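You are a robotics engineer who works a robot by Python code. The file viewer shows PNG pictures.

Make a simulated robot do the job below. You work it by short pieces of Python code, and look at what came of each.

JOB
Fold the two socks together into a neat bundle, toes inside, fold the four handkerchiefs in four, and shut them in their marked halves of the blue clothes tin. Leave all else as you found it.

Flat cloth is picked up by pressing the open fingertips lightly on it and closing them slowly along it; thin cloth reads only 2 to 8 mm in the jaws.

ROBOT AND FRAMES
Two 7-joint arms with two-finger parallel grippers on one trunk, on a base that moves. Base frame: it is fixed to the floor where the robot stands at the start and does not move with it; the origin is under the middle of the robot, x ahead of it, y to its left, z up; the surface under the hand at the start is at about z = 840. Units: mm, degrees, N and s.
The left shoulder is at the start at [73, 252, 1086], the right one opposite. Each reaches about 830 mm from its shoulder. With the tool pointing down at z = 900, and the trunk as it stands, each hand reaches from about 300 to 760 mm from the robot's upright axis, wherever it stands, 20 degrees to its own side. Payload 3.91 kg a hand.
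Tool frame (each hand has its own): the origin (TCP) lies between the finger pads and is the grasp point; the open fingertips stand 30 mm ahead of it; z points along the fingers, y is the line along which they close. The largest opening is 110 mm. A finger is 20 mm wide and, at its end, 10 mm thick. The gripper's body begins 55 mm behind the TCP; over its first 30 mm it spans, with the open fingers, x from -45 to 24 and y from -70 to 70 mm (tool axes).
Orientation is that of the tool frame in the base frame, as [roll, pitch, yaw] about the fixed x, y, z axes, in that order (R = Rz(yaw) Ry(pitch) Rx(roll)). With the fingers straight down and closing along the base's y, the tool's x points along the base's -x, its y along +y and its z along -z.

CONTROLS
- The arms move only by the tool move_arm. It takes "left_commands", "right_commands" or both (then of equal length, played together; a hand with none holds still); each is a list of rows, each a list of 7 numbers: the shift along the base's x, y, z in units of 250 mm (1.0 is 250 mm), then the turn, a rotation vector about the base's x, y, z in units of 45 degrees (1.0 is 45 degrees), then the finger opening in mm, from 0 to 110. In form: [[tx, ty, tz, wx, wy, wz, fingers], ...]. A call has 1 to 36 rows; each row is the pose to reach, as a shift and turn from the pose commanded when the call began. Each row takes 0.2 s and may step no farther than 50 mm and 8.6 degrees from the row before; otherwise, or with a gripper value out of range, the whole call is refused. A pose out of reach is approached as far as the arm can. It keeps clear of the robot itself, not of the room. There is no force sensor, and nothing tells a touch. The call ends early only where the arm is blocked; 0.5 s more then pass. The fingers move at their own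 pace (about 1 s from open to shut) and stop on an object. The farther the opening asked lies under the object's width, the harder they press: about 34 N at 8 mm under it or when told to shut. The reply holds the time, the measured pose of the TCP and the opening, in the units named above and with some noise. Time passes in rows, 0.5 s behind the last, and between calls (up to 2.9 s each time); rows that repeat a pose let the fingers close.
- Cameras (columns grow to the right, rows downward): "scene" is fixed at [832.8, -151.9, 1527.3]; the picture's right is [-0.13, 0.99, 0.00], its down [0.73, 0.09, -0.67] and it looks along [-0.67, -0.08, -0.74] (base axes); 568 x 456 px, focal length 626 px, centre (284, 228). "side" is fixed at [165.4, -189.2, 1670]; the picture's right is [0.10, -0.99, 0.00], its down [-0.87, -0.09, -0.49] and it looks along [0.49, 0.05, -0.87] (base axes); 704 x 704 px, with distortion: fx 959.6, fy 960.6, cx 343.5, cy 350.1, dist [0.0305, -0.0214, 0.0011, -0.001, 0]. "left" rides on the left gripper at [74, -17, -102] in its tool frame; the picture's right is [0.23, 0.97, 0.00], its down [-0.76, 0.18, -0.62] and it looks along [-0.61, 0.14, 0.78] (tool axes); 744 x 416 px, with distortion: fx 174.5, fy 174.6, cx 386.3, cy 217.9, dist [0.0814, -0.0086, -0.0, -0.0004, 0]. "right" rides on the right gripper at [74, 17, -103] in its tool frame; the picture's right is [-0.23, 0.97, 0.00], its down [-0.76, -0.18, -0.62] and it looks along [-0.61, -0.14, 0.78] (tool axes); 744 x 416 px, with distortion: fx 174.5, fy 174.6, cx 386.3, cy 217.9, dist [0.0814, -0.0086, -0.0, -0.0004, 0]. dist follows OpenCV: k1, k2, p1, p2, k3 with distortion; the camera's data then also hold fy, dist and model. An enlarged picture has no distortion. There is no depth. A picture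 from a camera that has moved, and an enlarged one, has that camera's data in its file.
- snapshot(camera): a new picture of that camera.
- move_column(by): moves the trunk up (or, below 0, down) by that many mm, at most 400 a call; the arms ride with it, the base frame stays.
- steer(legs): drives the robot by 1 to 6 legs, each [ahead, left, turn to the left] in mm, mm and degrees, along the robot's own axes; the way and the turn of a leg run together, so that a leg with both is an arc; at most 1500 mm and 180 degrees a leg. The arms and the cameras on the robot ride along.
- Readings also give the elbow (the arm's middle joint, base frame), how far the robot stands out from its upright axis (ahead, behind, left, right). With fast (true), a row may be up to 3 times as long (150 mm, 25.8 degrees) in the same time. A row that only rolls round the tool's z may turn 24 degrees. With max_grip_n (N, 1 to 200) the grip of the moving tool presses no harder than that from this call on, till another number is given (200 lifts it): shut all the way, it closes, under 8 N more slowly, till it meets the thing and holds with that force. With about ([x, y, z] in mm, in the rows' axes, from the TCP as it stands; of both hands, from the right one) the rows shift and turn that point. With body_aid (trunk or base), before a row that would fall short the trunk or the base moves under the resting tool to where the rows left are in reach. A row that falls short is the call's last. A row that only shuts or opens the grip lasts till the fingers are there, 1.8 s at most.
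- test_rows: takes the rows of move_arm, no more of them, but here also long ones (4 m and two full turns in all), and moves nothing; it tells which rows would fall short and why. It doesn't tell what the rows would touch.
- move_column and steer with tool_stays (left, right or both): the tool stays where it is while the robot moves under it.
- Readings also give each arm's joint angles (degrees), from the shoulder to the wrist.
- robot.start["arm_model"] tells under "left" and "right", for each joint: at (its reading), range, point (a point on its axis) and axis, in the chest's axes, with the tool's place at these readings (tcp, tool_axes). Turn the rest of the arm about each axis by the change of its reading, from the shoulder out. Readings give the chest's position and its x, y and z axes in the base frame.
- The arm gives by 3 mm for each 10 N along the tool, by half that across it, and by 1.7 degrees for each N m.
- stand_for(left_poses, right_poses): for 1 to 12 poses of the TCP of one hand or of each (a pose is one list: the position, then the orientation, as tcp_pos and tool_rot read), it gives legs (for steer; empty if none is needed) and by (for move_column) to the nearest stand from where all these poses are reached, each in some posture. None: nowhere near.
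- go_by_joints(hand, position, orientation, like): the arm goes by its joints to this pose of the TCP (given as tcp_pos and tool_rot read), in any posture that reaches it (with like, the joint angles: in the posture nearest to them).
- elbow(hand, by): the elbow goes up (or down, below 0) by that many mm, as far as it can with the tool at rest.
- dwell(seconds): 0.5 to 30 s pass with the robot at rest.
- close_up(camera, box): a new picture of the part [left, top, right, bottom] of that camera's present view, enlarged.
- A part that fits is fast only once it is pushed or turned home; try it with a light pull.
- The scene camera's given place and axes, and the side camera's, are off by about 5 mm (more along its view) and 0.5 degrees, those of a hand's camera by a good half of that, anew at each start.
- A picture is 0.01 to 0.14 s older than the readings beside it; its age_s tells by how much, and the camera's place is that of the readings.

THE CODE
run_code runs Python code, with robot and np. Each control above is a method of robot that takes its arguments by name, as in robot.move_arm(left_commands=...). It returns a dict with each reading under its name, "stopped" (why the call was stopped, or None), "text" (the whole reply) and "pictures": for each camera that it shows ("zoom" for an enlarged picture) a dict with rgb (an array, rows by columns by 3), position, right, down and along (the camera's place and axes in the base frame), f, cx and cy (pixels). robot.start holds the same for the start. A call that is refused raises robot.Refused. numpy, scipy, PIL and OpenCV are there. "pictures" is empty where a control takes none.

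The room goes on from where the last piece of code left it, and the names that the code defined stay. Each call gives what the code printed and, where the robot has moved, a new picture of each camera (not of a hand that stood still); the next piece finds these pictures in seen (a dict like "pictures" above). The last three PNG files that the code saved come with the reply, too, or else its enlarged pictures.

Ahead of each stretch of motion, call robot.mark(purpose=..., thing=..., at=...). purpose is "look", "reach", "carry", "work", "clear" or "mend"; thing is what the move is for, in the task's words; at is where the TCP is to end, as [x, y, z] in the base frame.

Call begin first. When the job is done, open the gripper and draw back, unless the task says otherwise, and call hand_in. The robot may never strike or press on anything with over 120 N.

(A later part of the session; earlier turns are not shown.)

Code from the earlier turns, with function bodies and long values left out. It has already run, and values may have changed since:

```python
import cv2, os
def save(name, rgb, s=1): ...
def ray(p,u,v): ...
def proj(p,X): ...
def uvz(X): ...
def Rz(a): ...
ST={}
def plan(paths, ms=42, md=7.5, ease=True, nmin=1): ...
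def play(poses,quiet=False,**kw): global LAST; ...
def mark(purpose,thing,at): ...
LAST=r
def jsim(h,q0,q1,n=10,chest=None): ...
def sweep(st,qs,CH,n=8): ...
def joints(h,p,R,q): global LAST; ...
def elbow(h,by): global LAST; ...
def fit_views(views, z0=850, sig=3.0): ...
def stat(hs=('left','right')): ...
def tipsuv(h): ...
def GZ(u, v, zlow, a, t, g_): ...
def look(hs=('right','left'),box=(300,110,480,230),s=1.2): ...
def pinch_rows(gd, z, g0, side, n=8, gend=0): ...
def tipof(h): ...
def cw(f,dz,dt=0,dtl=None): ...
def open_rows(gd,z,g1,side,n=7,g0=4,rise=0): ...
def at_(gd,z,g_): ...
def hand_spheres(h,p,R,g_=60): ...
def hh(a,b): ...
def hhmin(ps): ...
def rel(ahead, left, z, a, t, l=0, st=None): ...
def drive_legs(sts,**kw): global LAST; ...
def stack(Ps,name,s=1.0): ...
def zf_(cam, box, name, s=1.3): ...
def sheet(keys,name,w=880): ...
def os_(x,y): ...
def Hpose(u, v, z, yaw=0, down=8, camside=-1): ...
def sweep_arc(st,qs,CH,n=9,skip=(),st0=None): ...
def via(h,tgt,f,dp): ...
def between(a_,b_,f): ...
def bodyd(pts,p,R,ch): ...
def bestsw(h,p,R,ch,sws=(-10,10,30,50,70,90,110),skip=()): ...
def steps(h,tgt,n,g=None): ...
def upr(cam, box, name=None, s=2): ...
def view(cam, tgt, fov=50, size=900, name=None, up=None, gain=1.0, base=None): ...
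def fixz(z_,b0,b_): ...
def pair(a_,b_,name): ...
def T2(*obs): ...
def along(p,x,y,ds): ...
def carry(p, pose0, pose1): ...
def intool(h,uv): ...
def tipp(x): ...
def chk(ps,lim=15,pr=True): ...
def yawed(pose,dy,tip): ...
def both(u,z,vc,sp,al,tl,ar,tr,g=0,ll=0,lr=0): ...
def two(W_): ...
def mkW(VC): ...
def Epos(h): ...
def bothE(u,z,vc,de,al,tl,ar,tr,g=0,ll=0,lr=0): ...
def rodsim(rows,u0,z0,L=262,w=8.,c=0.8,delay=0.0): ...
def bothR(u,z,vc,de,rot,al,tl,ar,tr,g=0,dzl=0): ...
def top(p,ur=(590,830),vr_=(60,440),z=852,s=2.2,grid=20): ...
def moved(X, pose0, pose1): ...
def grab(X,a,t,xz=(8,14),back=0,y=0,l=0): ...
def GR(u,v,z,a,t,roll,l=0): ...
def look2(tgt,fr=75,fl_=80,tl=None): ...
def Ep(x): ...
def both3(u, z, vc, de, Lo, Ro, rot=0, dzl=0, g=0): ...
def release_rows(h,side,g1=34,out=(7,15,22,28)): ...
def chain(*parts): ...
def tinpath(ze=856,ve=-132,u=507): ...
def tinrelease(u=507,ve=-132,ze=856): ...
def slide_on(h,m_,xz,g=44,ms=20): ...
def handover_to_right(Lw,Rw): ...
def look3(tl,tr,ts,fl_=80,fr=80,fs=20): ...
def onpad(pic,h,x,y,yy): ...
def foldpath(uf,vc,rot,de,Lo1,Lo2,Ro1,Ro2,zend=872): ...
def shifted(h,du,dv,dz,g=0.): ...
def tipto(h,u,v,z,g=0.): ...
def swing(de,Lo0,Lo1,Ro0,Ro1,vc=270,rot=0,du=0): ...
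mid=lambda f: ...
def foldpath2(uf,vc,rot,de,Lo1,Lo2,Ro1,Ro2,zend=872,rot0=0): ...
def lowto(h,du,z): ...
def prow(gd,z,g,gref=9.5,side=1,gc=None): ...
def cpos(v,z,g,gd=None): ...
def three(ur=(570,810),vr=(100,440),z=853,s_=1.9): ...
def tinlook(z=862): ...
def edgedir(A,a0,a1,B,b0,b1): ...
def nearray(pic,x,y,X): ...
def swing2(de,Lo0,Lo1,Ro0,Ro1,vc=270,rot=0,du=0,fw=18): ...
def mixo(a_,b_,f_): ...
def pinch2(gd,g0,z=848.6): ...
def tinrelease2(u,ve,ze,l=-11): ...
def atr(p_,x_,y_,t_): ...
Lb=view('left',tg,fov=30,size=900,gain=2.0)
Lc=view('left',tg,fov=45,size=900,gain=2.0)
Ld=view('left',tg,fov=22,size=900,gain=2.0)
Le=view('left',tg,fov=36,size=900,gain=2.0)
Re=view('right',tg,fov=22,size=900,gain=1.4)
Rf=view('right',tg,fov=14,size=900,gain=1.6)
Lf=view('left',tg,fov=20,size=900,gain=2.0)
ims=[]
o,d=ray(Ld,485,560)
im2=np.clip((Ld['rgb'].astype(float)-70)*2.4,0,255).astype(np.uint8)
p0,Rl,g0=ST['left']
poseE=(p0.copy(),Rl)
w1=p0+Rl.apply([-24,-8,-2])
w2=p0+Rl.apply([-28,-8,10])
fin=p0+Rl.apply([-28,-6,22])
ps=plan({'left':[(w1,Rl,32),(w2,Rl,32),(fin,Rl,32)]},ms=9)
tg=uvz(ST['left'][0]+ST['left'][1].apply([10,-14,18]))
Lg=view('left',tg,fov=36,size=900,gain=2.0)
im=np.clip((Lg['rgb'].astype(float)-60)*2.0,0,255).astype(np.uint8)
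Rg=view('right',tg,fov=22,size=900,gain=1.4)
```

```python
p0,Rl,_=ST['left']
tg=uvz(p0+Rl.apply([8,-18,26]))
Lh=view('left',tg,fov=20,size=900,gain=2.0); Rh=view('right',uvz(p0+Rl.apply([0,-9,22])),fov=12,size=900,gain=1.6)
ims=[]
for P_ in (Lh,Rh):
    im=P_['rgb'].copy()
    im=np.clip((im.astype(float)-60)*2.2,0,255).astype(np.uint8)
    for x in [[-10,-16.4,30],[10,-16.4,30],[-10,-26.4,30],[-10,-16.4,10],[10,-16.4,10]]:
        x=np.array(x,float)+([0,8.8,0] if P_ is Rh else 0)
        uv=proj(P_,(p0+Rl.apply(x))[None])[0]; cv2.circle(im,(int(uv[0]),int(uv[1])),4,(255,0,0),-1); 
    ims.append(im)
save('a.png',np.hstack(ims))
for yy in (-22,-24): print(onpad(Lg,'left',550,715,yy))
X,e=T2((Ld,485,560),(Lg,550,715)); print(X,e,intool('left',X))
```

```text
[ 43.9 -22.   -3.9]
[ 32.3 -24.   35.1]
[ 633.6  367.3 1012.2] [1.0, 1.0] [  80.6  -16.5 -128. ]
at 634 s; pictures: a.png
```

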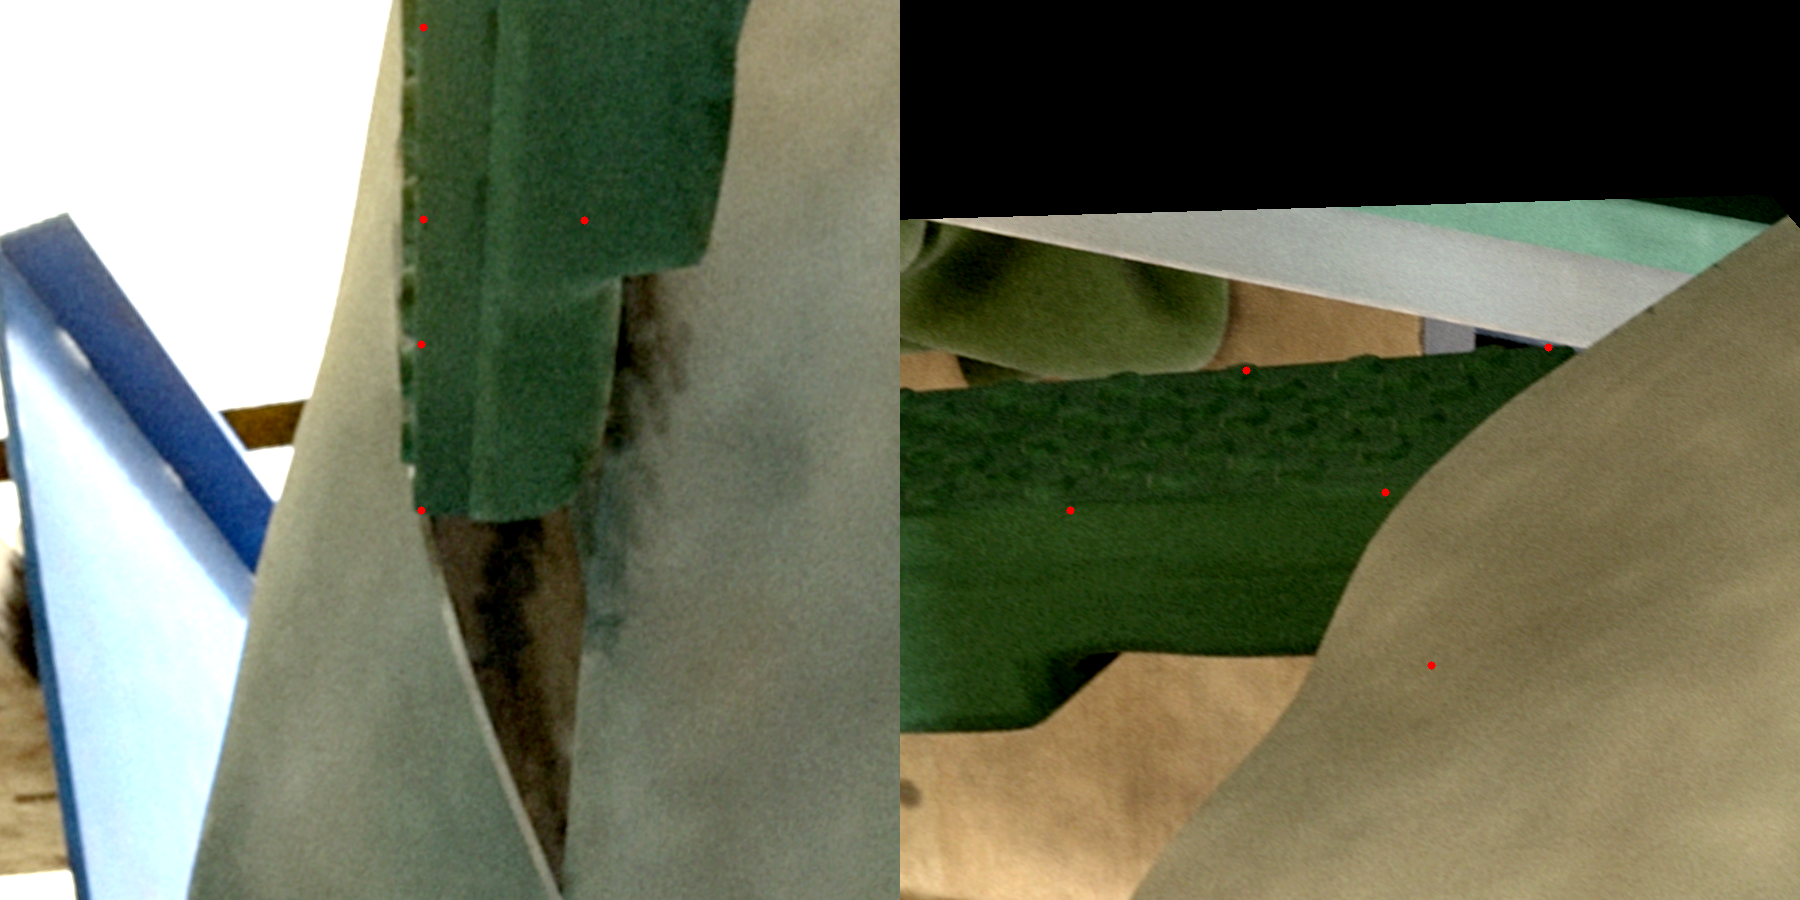

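```python
p0,Rl,g0=ST['left']; poseG=(p0.copy(),Rl)
w1=p0+Rl.apply([0,-3,-7]); w2=p0+Rl.apply([0,-7,-7]); fin=p0+Rl.apply([0,-7,4])
ps=plan({'left':[(w1,Rl,32),(w2,Rl,32),(fin,Rl,32)]},ms=6)
mark('reach','white handkerchief, second corner',fin)
if chk(ps,10): r=play(ps)
def lookfin():
    p0,Rl,_=ST['left']; hw=LAST['left_grip_width']/2
    L_=view('left',uvz(p0+Rl.apply([12,-14,22])),fov=32,size=900,gain=2.0); R_=view('right',uvz(p0+Rl.apply([0,-9,22])),fov=18,size=900,gain=1.6)
    ims=[]
    for P_ in (L_,R_):
        im=np.clip((P_['rgb'].astype(float)-60)*2.0,0,255).astype(np.uint8)
        for x in [[-10,-hw,30],[10,-hw,30],[-10,-hw,10],[10,-hw,10]]:
            x=np.array(x,float)+([0,8.8,0] if P_ is R_ else 0)
            uv=proj(P_,(p0+Rl.apply(x))[None])[0]; cv2.circle(im,(int(uv[0]),int(uv[1])),3,(255,0,0),-1)
        ims.append(im)
    save('a.png',np.hstack(ims)); return L_,R_
Li,Ri=lookfin()
```

```text
left clear (93, 'wshelf', 'hand', 0) margin 31 err 0.0 body 155 q [ 32.   8. -12.  96.  93. -67. -60.] elb [345. 469. 970.]
rows 5 hand-hand 133
t 635.7 stopped None base [239.4, 93.5, -13.9] chest [226.9, 98.1, 1261.6] travel [-513.0, 2.0] out [610.0, 280.0, 350.0, 440.0]
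left uvz [ 679.   245.6 1097. ] cmd [ 678.4  245.8 1097.4] rot [2.2, 87.8, -89.8] g 32.8 elb [345. 468. 970.] q [ 32.   8. -12.  96.  92. -66. -60.]
at 637 s; pictures: scene, left, side, a.png
```

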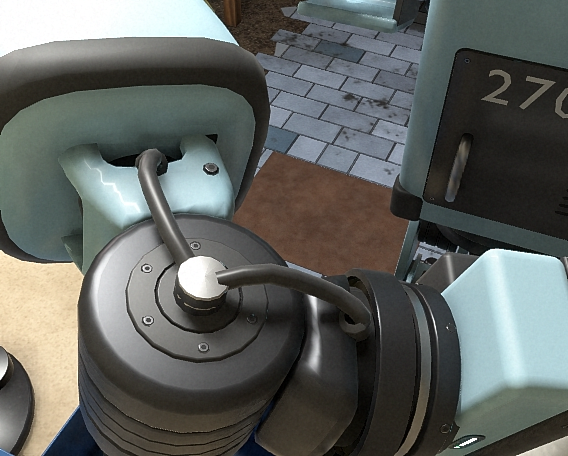

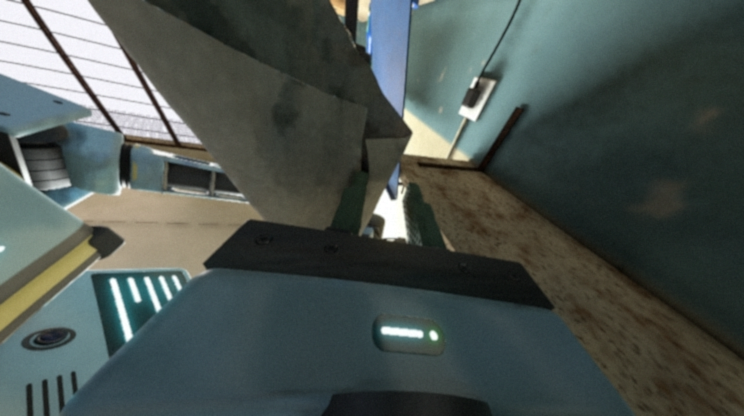

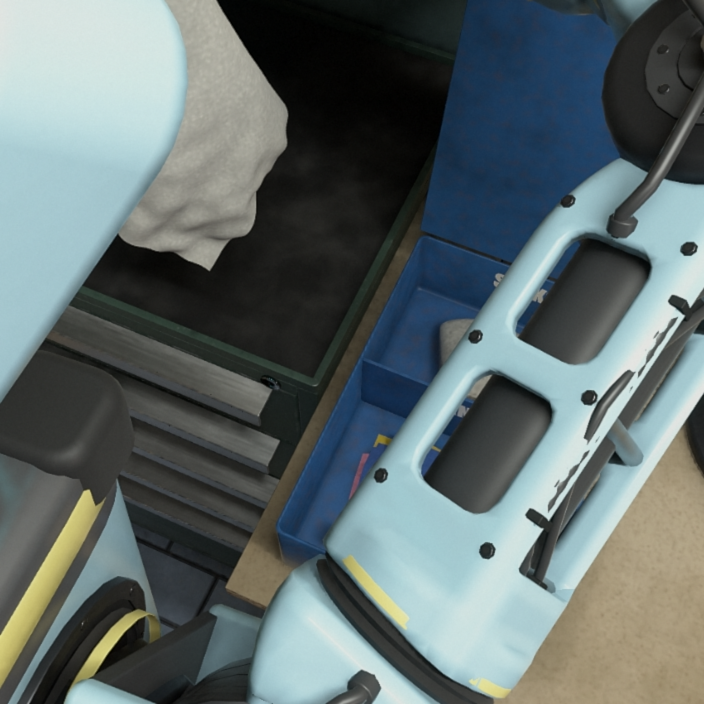

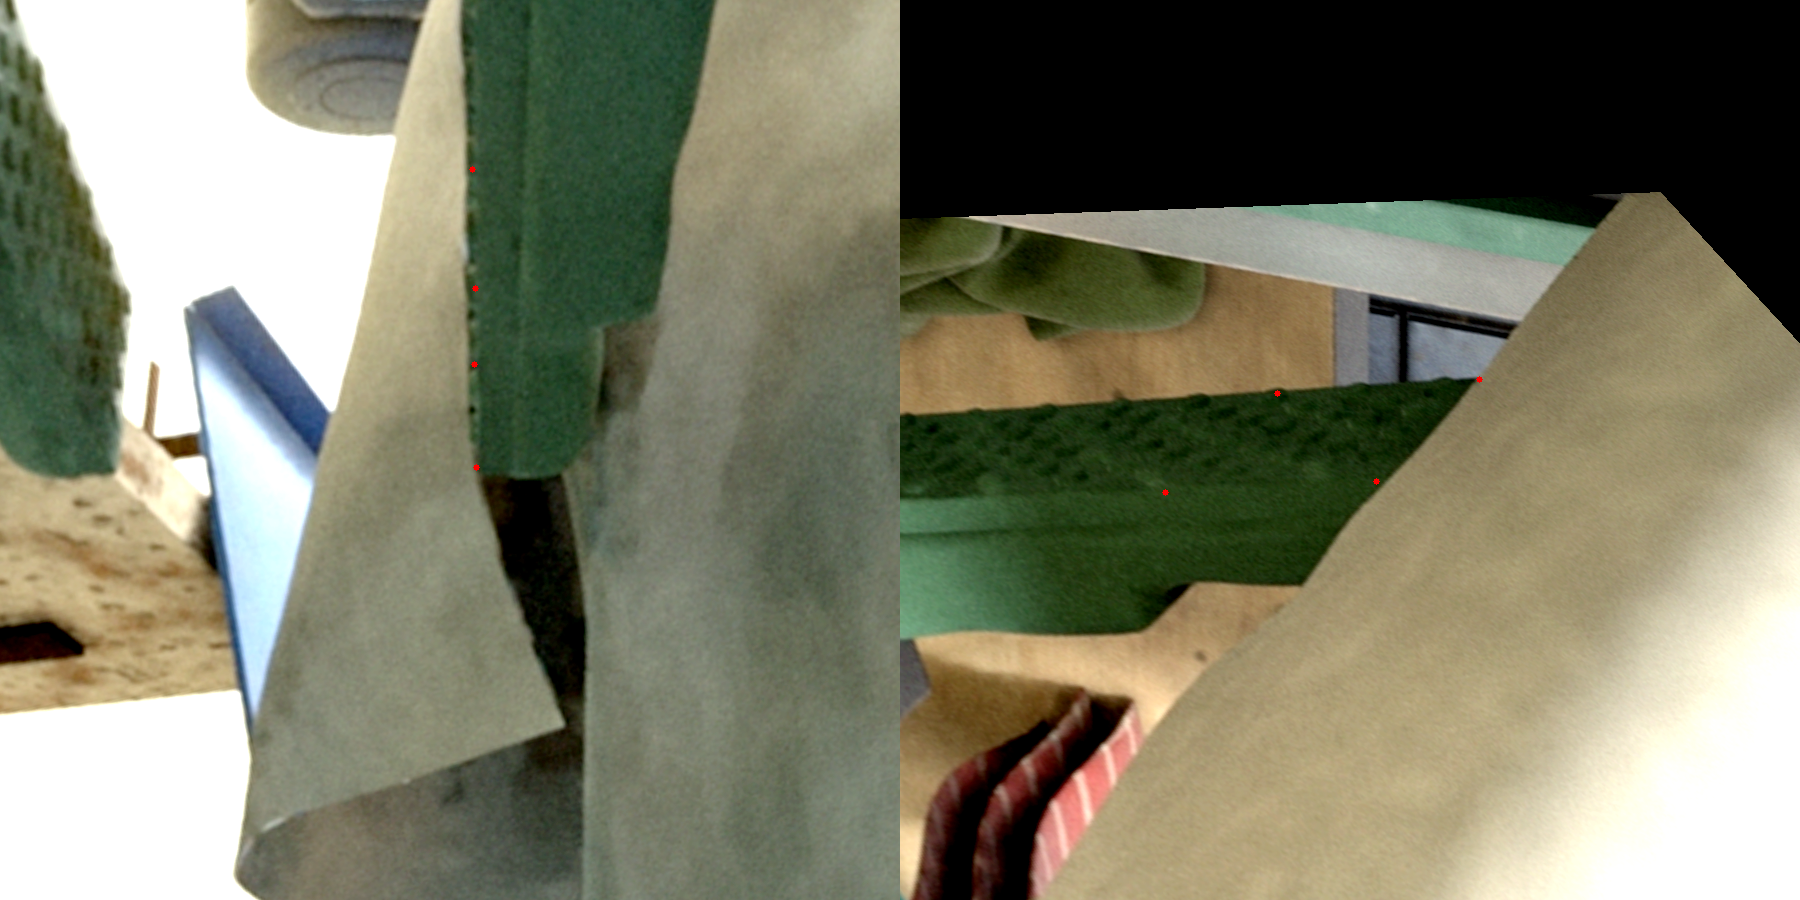

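```python
pE,RE=poseE
Xb=pE+RE.apply([-29,-19.3,37]); print(uvz(Xb))
p0,Rl,g0=ST['left']
R2=Rz(32)*Rl; fin=Xb-R2.apply([-2,-12.5,52])
w1=p0+Rl.apply([0,2,-20]); Rm=Rz(6)*Rl
ps=plan({'left':[(w1,Rm,32),(fin,R2,32)]},ms=16,md=6)
ok=chk(ps,10)
for x in ps['left']: print((RE.inv().apply(x[0]+x[1].apply([0,-16,30])-pE)).round(0))
mark('mend','white handkerchief, second corner',fin)
if ok: 
    r=play(ps)
    p0,Rl,_=ST['left']
    Lj=view('left',uvz(p0+Rl.apply([12,-14,45])),fov=40,size=900,gain=2.0); Rj=view('right',uvz(p0+Rl.apply([0,-9,40])),fov=26,size=900,gain=1.6)
    save('a.png',np.hstack([np.clip((P_['rgb'].astype(float)-60)*1.8,0,255).astype(np.uint8) for P_ in (Lj,Rj)]))
```

```text
[ 675.3  233.6 1098.8]
left clear (101, 'wshelf', 'hand', 0) margin 22 err 0.0 body 105 q [ 12.   4.  -9. 122.  56. -46. -38.] elb [241. 439. 930.]
rows 7 hand-hand 134
[-28. -27.  48.]
[-28. -24.  37.]
[-28. -27.  34.]
[-27. -29.  30.]
[-27. -31.  26.]
[-27. -33.  22.]
[-27. -34.  20.]
t 638.6 stopped None base [239.4, 93.5, -13.9] chest [227.2, 98.0, 1261.0] travel [-513.0, 2.0] out [610.0, 280.0, 320.0, 440.0]
left uvz [ 645.9  277.9 1094.9] cmd [ 645.1  277.6 1094.9] rot [2.7, 88.0, -57.5] g 32.8 elb [242. 436. 930.] q [ 12.   3.  -9. 122.  56. -47. -39.]
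at 639 s; pictures: scene, left, side, a.png
```

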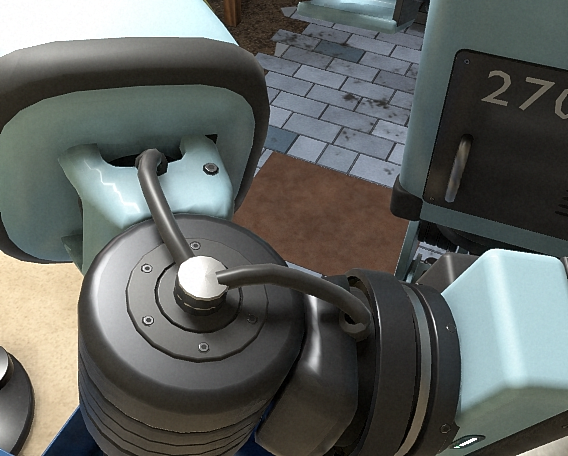

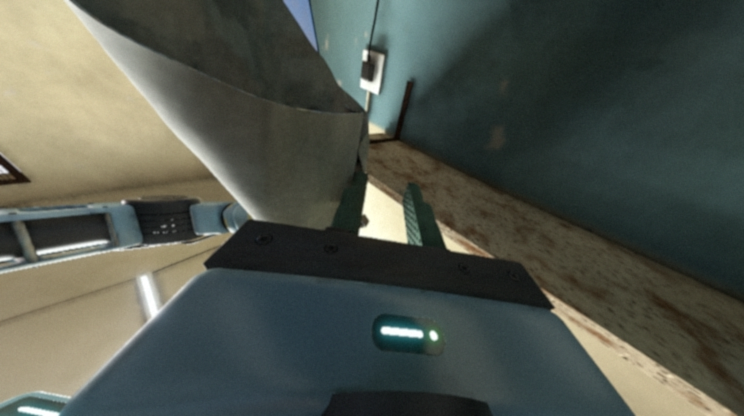

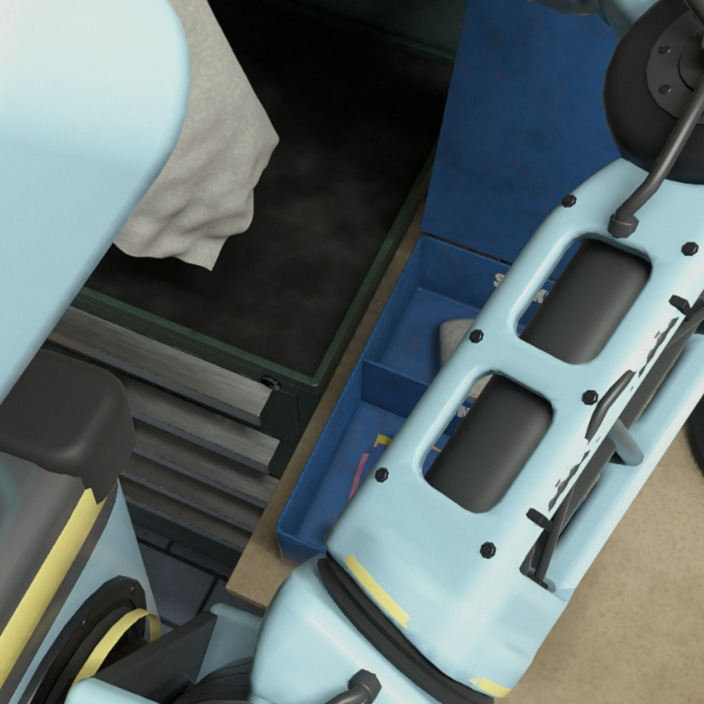

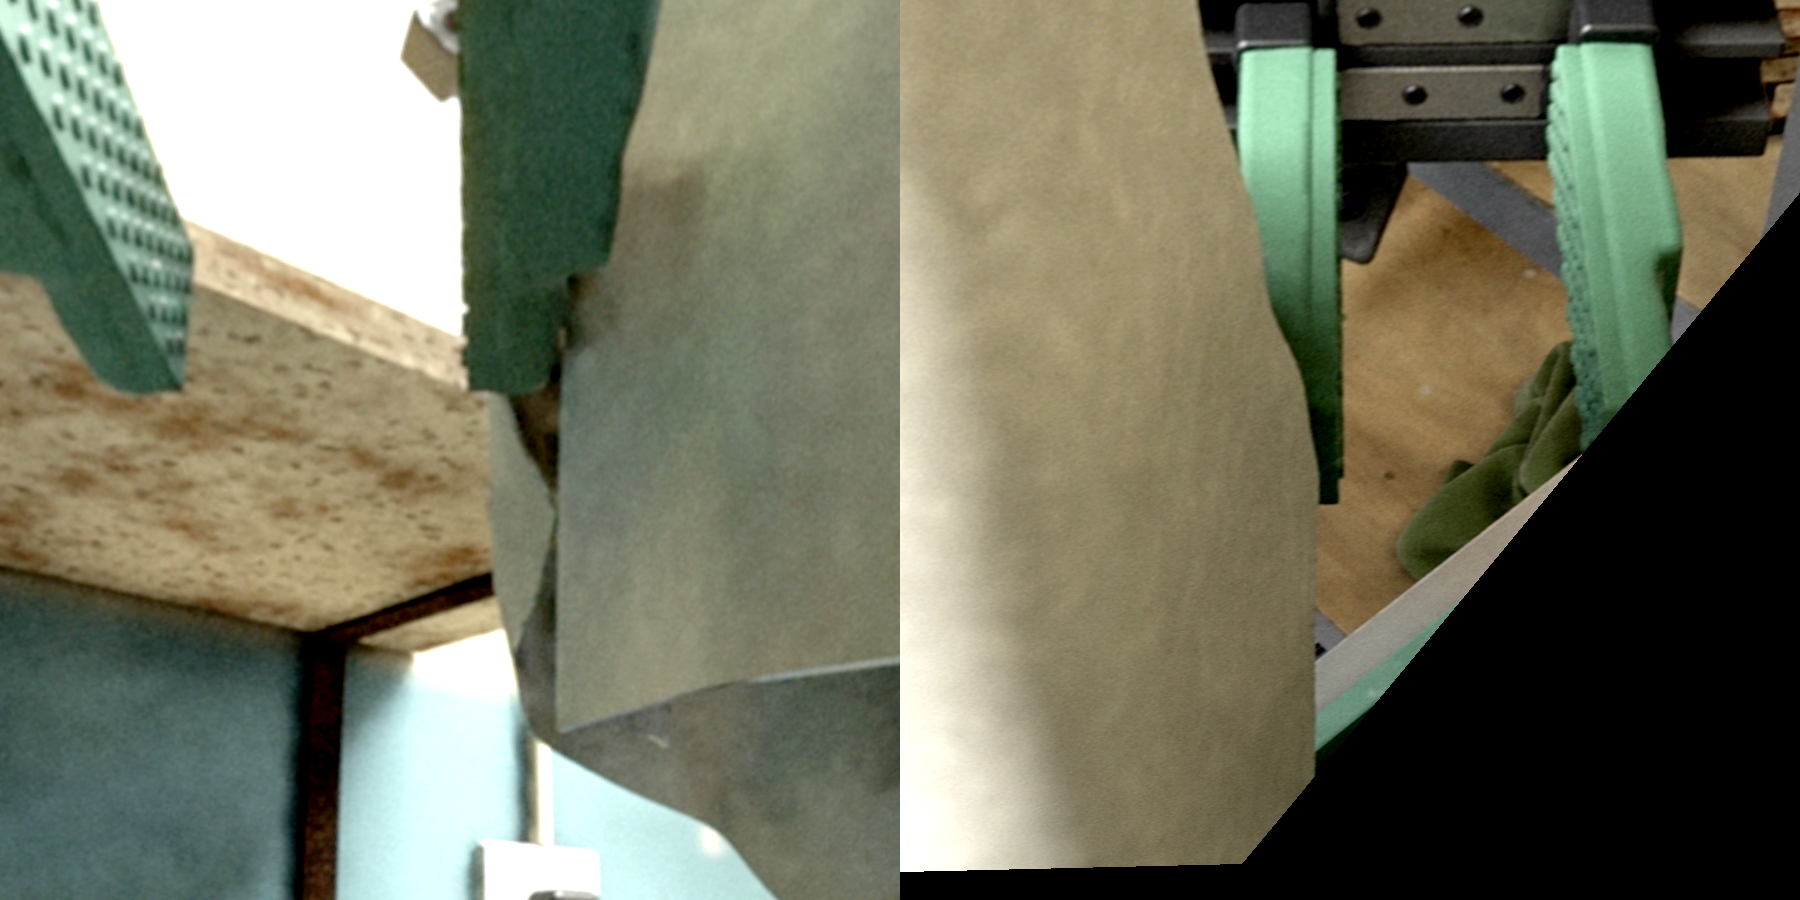

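```python
p0,Rl,g0=ST['left']; poseJ=(p0.copy(),Rl)
fin=p0+Rl.apply([0,-24,0])
ps=plan({'left':[(fin,Rl,32)]},ms=14)
mark('reach','white handkerchief, second corner',fin)
def look_k(z=45):
    p0,Rl,_=ST['left']
    L_=view('left',uvz(p0+Rl.apply([12,-14,z])),fov=40,size=900,gain=2.0); R_=view('right',uvz(p0+Rl.apply([0,-5,z-5])),fov=26,size=900,gain=1.6)
    save('a.png',np.hstack([np.clip((P_['rgb'].astype(float)-60)*1.8,0,255).astype(np.uint8) for P_ in (L_,R_)])); return L_,R_
if chk(ps,10): r=play(ps); Lk,Rk=look_k()
```

```text
left clear (157, 'cab', 'hand', 0) margin 19 err 0.0 body 89 q [ 10.   1. -11. 125.  52. -47. -38.] elb [227. 422. 927.]
rows 3 hand-hand 140
t 639.8 stopped None base [239.4, 93.5, -13.9] chest [227.0, 98.0, 1261.0] travel [-513.0, 2.0] out [610.0, 280.0, 310.0, 440.0]
left uvz [ 630.2  260.1 1095.3] cmd [ 629.1  259.7 1094.9] rot [2.8, 87.9, -57.4] g 32.8 elb [229. 424. 927.] q [ 10.   2. -11. 125.  52. -47. -38.]
at 641 s; pictures: scene, left, side, a.png
```

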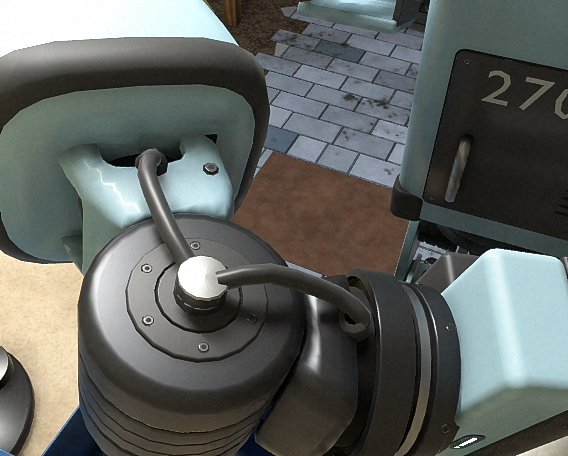

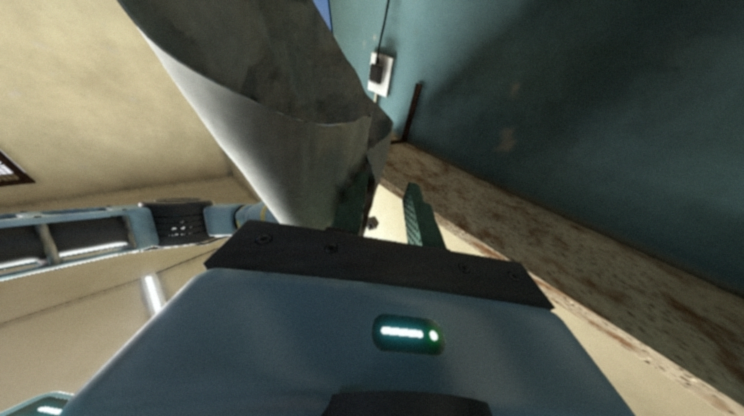

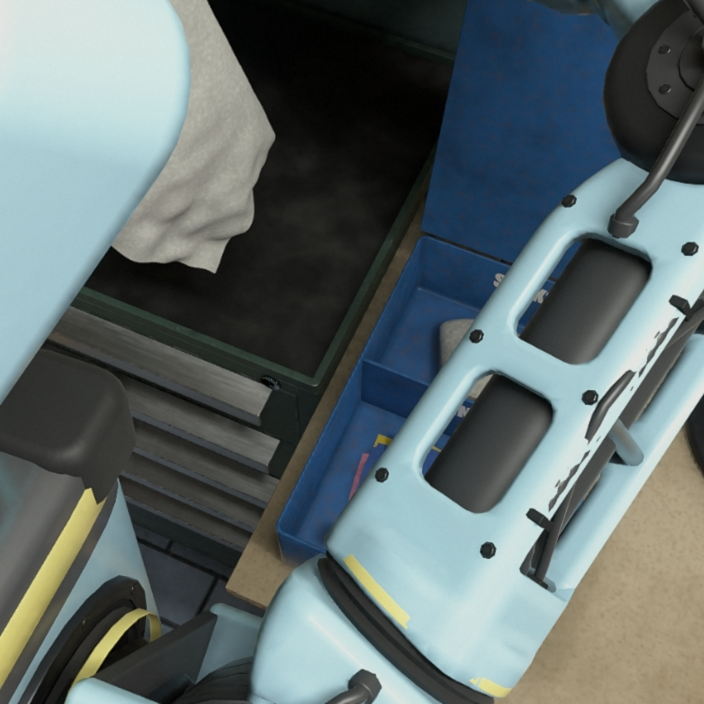

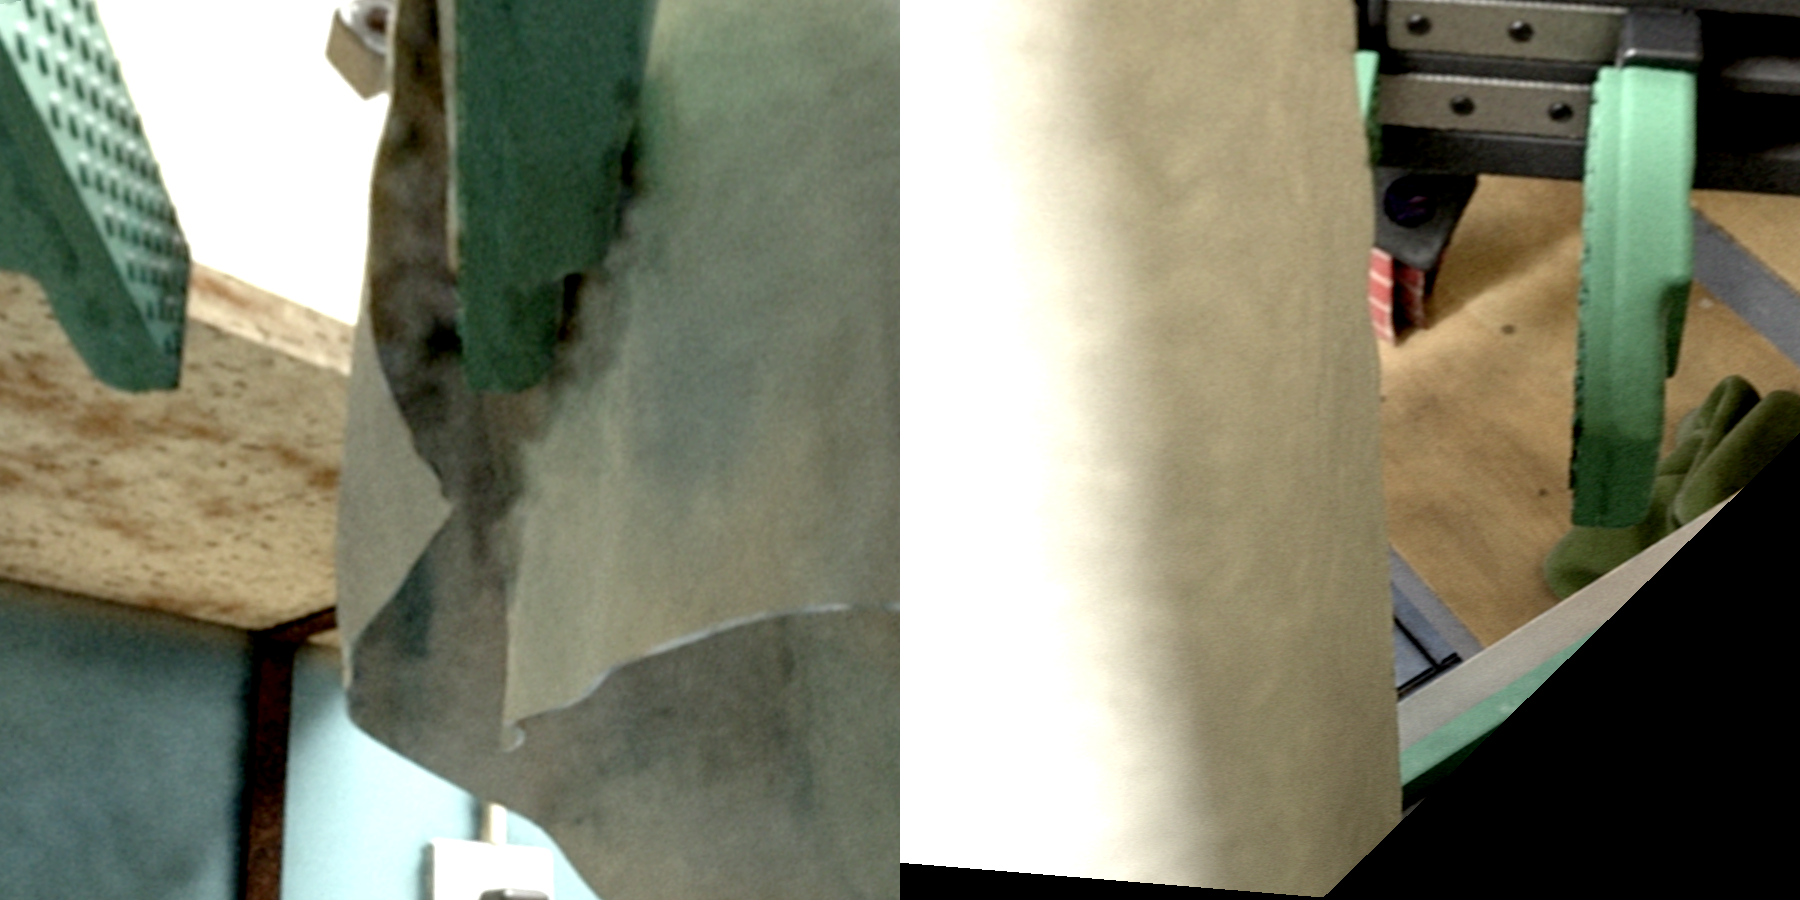

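```python
for zz in (40,50,60):
    o,d=ray(Lk,447,508); p0,Rl,_=ST['left']; o_=Rl.inv().apply(o-p0); d_=Rl.inv().apply(d); print((o_+d_*(zz-o_[2])/d_[2]).round(1))
poseK=(p0.copy(),Rl)
fin=p0+Rl.apply([2,-2,32])
ps=plan({'left':[(fin,Rl,32)]},ms=14)
mark('reach','white handkerchief, second corner',fin)
if chk(ps,10): r=play(ps); Ll,Rl_=look_k(25)
```

```text
[ 21.9 -13.8  40. ]
[ 18.3 -13.6  50. ]
[ 14.7 -13.4  60. ]
left clear (153, 'cab', 'fa', 3) margin 20 err 0.0 body 72 q [ 13.  -1. -13. 120.  49. -46. -38.] elb [248. 406. 930.]
rows 4 hand-hand 137
t 642.0 stopped None base [239.4, 93.5, -13.9] chest [227.1, 98.0, 1261.0] travel [-513.0, 2.0] out [610.0, 280.0, 310.0, 440.0]
left uvz [ 652.1  236.8 1093.9] cmd [ 651.5  236.8 1094.1] rot [2.0, 87.8, -58.3] g 32.8 elb [249. 408. 930.] q [ 13.  -1. -14. 120.  49. -45. -38.]
at 643 s; pictures: scene, left, side, a.png
```

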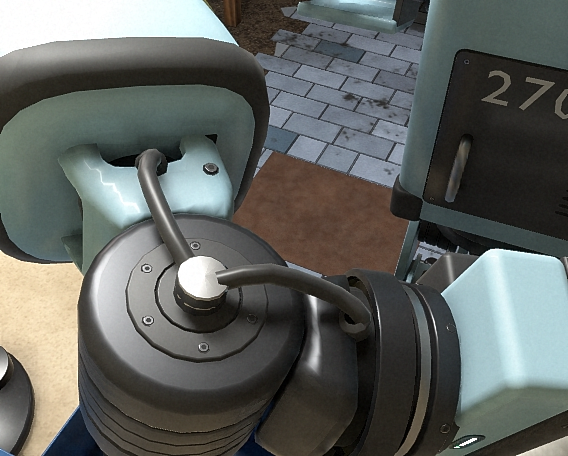

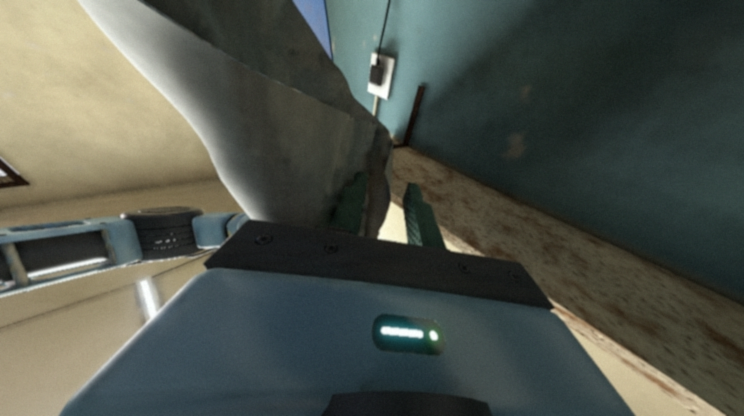

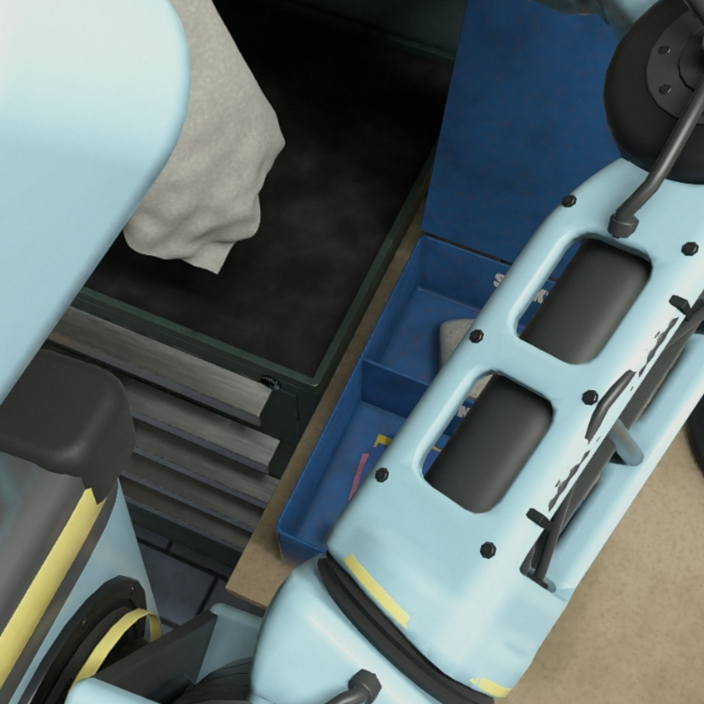

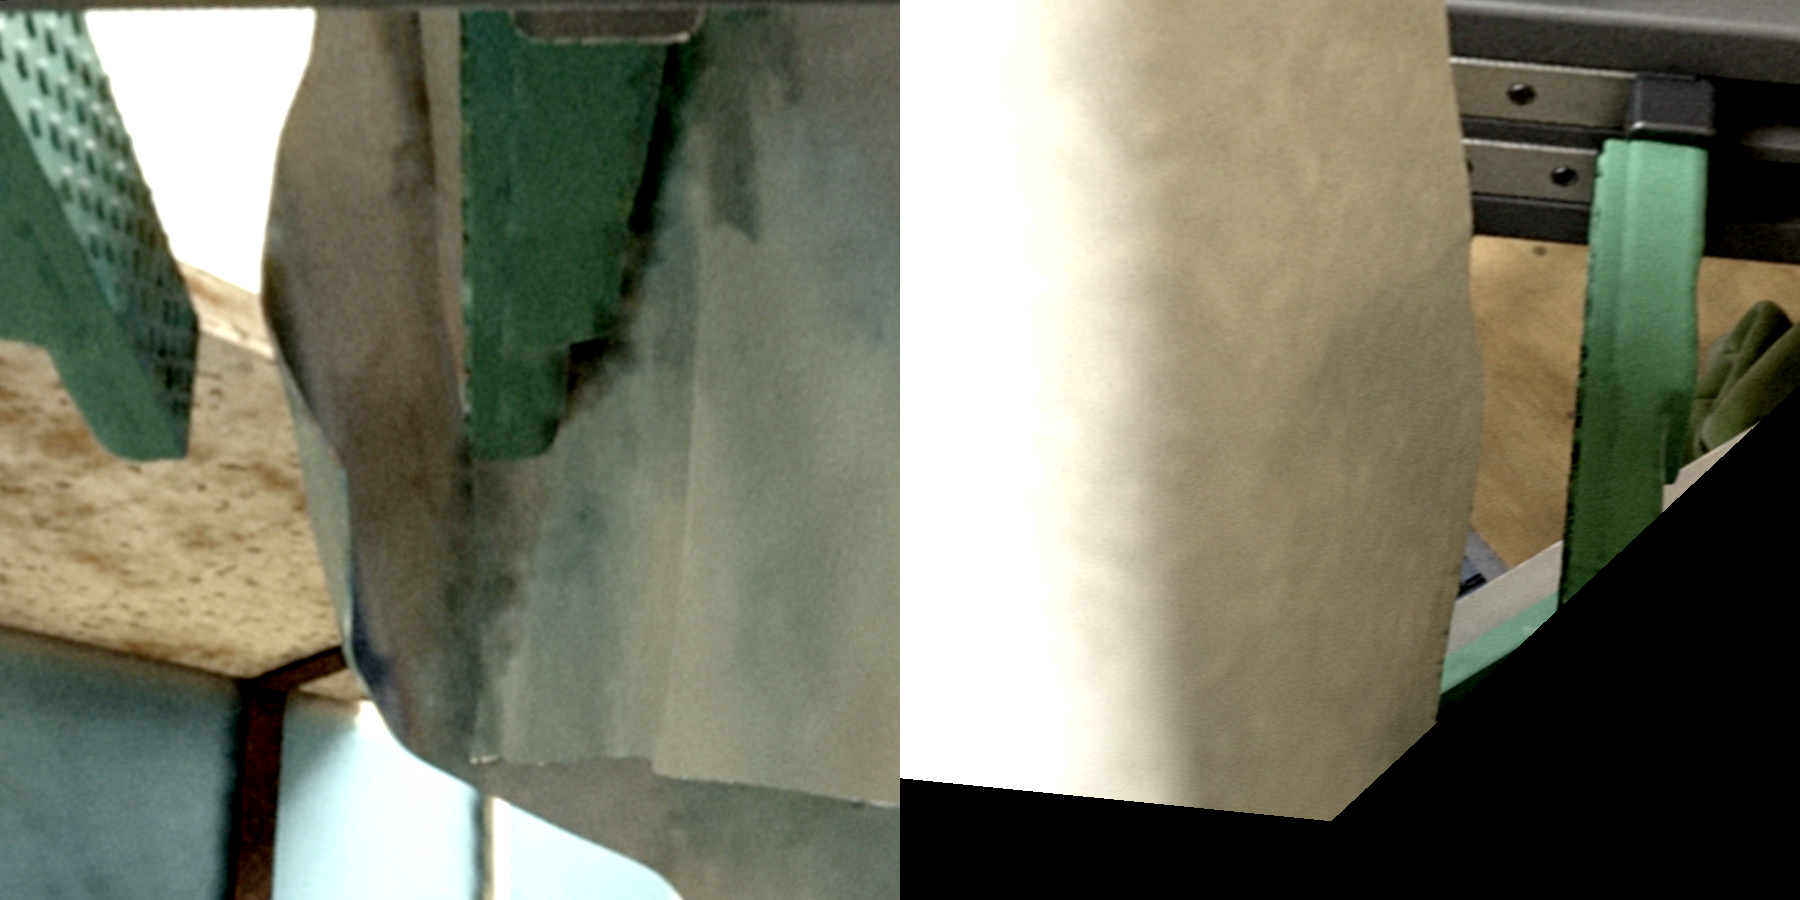

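```python
def rfix(P_):
    Q=dict(P_); Q['position']=np.array(P_['position'])-poseE[1].apply([0,8.8,0]); return Q
p0,Rl,_=ST['left']
X,e=T2((Ll,263,290),(rfix(Rl_),584,400)); print(X,e,intool('left',X))
Lm=view('left',uvz(p0+Rl.apply([8,0,25])),fov=26,size=900,gain=2.2); Rm_=view('right',uvz(p0+Rl.apply([0,10,25])),fov=18,size=900,gain=1.3)
im=np.clip((Lm['rgb'].astype(float)-70)*2.2,0,255).astype(np.uint8); im2=np.clip((Rm_['rgb'].astype(float)-40)*1.6,0,255).astype(np.uint8)
for x in [[-10,16.4,30],[10,16.4,30],[-10,16.4,10],[-10,16.4,-10],[-10,16.4,-30]]:
    uv=proj(rfix(Rm_),(p0+Rl.apply(x))[None])[0]; cv2.circle(im2,(int(uv[0]),int(uv[1])),3,(255,0,0),-1)
for px in [(345,470),(263,290),(315,20)]:
    o,d=ray(Ll,*px); o_=Rl.inv().apply(o-p0); d_=Rl.inv().apply(d)
    for zz in (10,20,30,40,50):
        x=o_+d_*(zz-o_[2])/d_[2]; uv=proj(rfix(Rm_),(p0+Rl.apply(x))[None])[0]; cv2.circle(im2,(int(uv[0]),int(uv[1])),3,(0,0,255),-1); print(px,x.round(1),uv.round(0))
save('a.png',np.hstack([im,im2]))
```

```text
[ 653.   240.3 1086.9] [0.3, 0.3] [ 7.1  3.6 -1.5]
(345, 470) [21.4 -3.6 10. ] [532. 459.]
(345, 470) [16.8 -2.5 20. ] [570. 412.]
(345, 470) [12.2 -1.3 30. ] [611. 363.]
(345, 470) [ 7.6 -0.2 40. ] [655. 309.]
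(345, 470) [ 3.  1. 50.] [703. 250.]
(263, 290) [-0.5  6.2 10. ] [348. 482.]
(263, 290) [-7.   8.2 20. ] [363. 436.]
(263, 290) [-13.6  10.2  30. ] [380. 385.]
(263, 290) [-20.1  12.2  40. ] [399. 328.]
(263, 290) [-26.6  14.2  50. ] [420. 265.]
(315, 20) [-40.1   2.3  10. ] [135. 747.]
(315, 20) [-50.   4.  20.] [118. 736.]
(315, 20) [-60.    5.6  30. ] [ 99. 724.]
(315, 20) [-70.    7.3  40. ] [ 76. 709.]
(315, 20) [-79.9   9.   50. ] [ 49. 691.]
at 643 s; pictures: a.png
```

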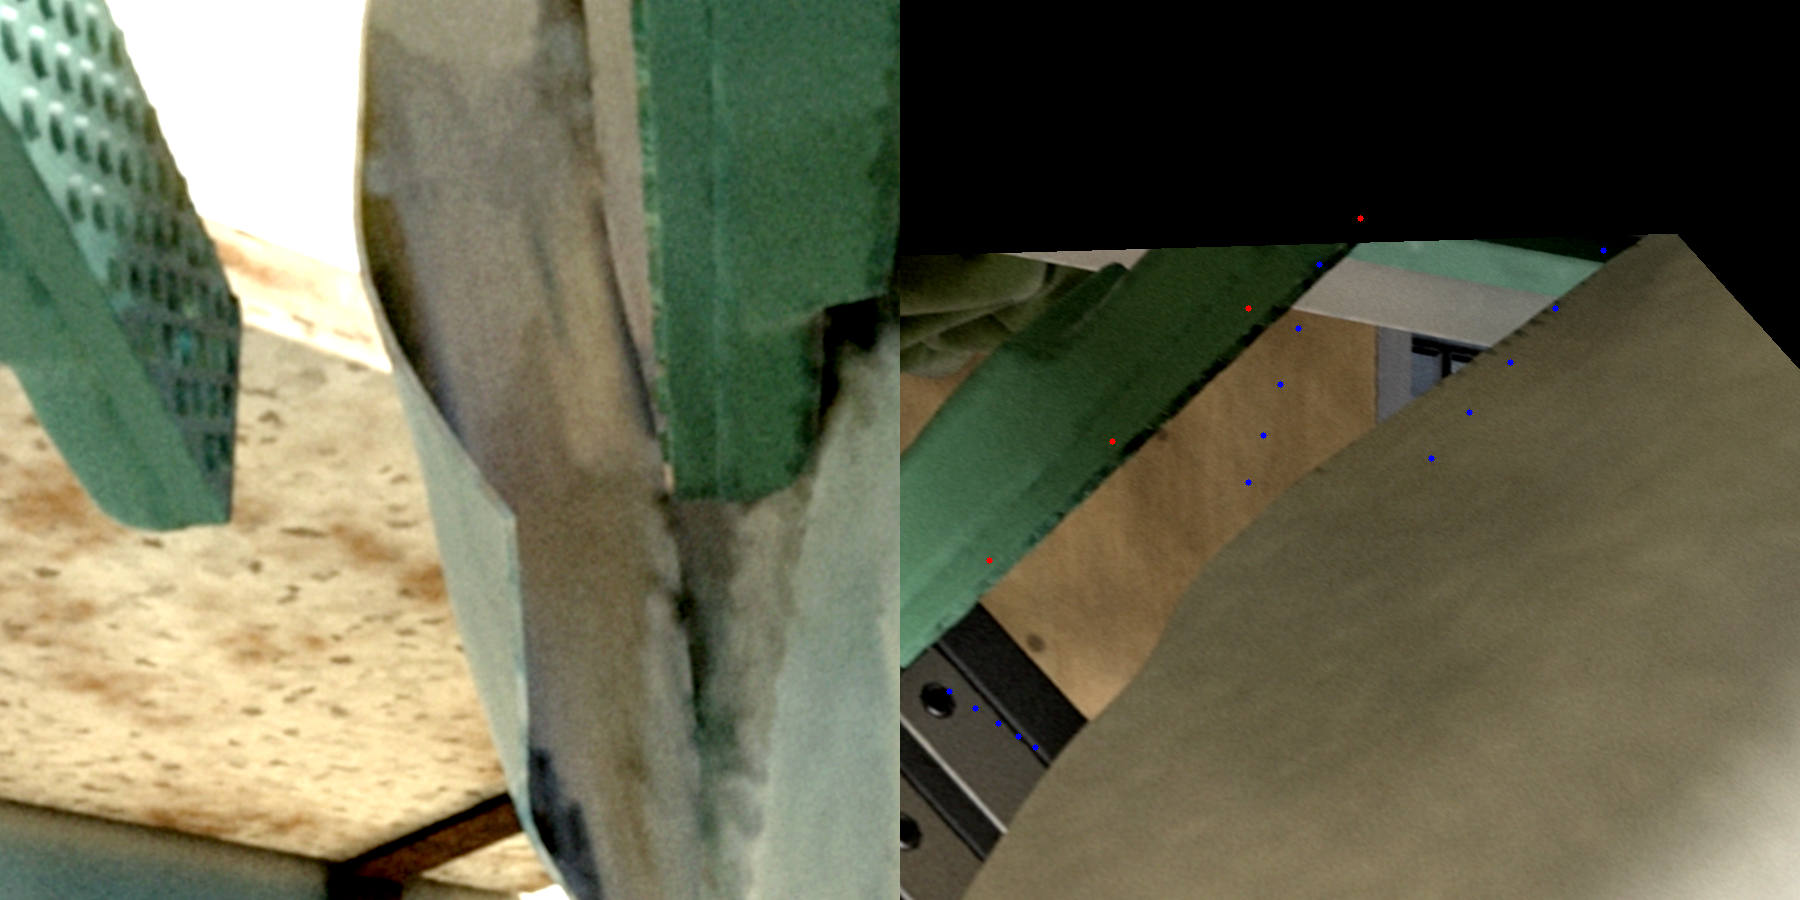

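```python
p0,Rl,g0=ST['left']; poseL=(p0.copy(),Rl)
fin=p0+Rl.apply([17,0,0])
ps=plan({'left':[(fin,Rl,30)]},ms=10)
mark('reach','white handkerchief, second corner',fin)
if chk(ps,10):
    r=play(ps); p0,Rl,_=ST['left']
    Ln=view('left',uvz(p0+Rl.apply([2,-4,18])),fov=30,size=900,gain=2.2); Rn=view('right',uvz(p0+Rl.apply([0,10,20])),fov=18,size=900,gain=1.3)
    im=np.clip((Ln['rgb'].astype(float)-70)*2.2,0,255).astype(np.uint8); im2=np.clip((Rn['rgb'].astype(float)-40)*1.6,0,255).astype(np.uint8)
    save('a.png',np.hstack([im,im2]))
```

```text
left clear (139, 'cab', 'hand', 2) margin 22 err 0.0 body 75 q [ 12.  -0. -14. 119.  52. -43. -40.] elb [241. 413. 929.]
rows 3 hand-hand 141
t 644.2 stopped None base [239.4, 93.5, -13.9] chest [226.8, 98.1, 1261.3] travel [-513.0, 2.0] out [610.0, 280.0, 310.0, 440.0]
left uvz [ 652.5  236.8 1077. ] cmd [ 652.   236.4 1077.1] rot [1.8, 87.9, -58.4] g 30.8 elb [240. 409. 929.] q [ 12.  -1. -14. 118.  52. -43. -41.]
at 645 s; pictures: scene, left, side, a.png
```

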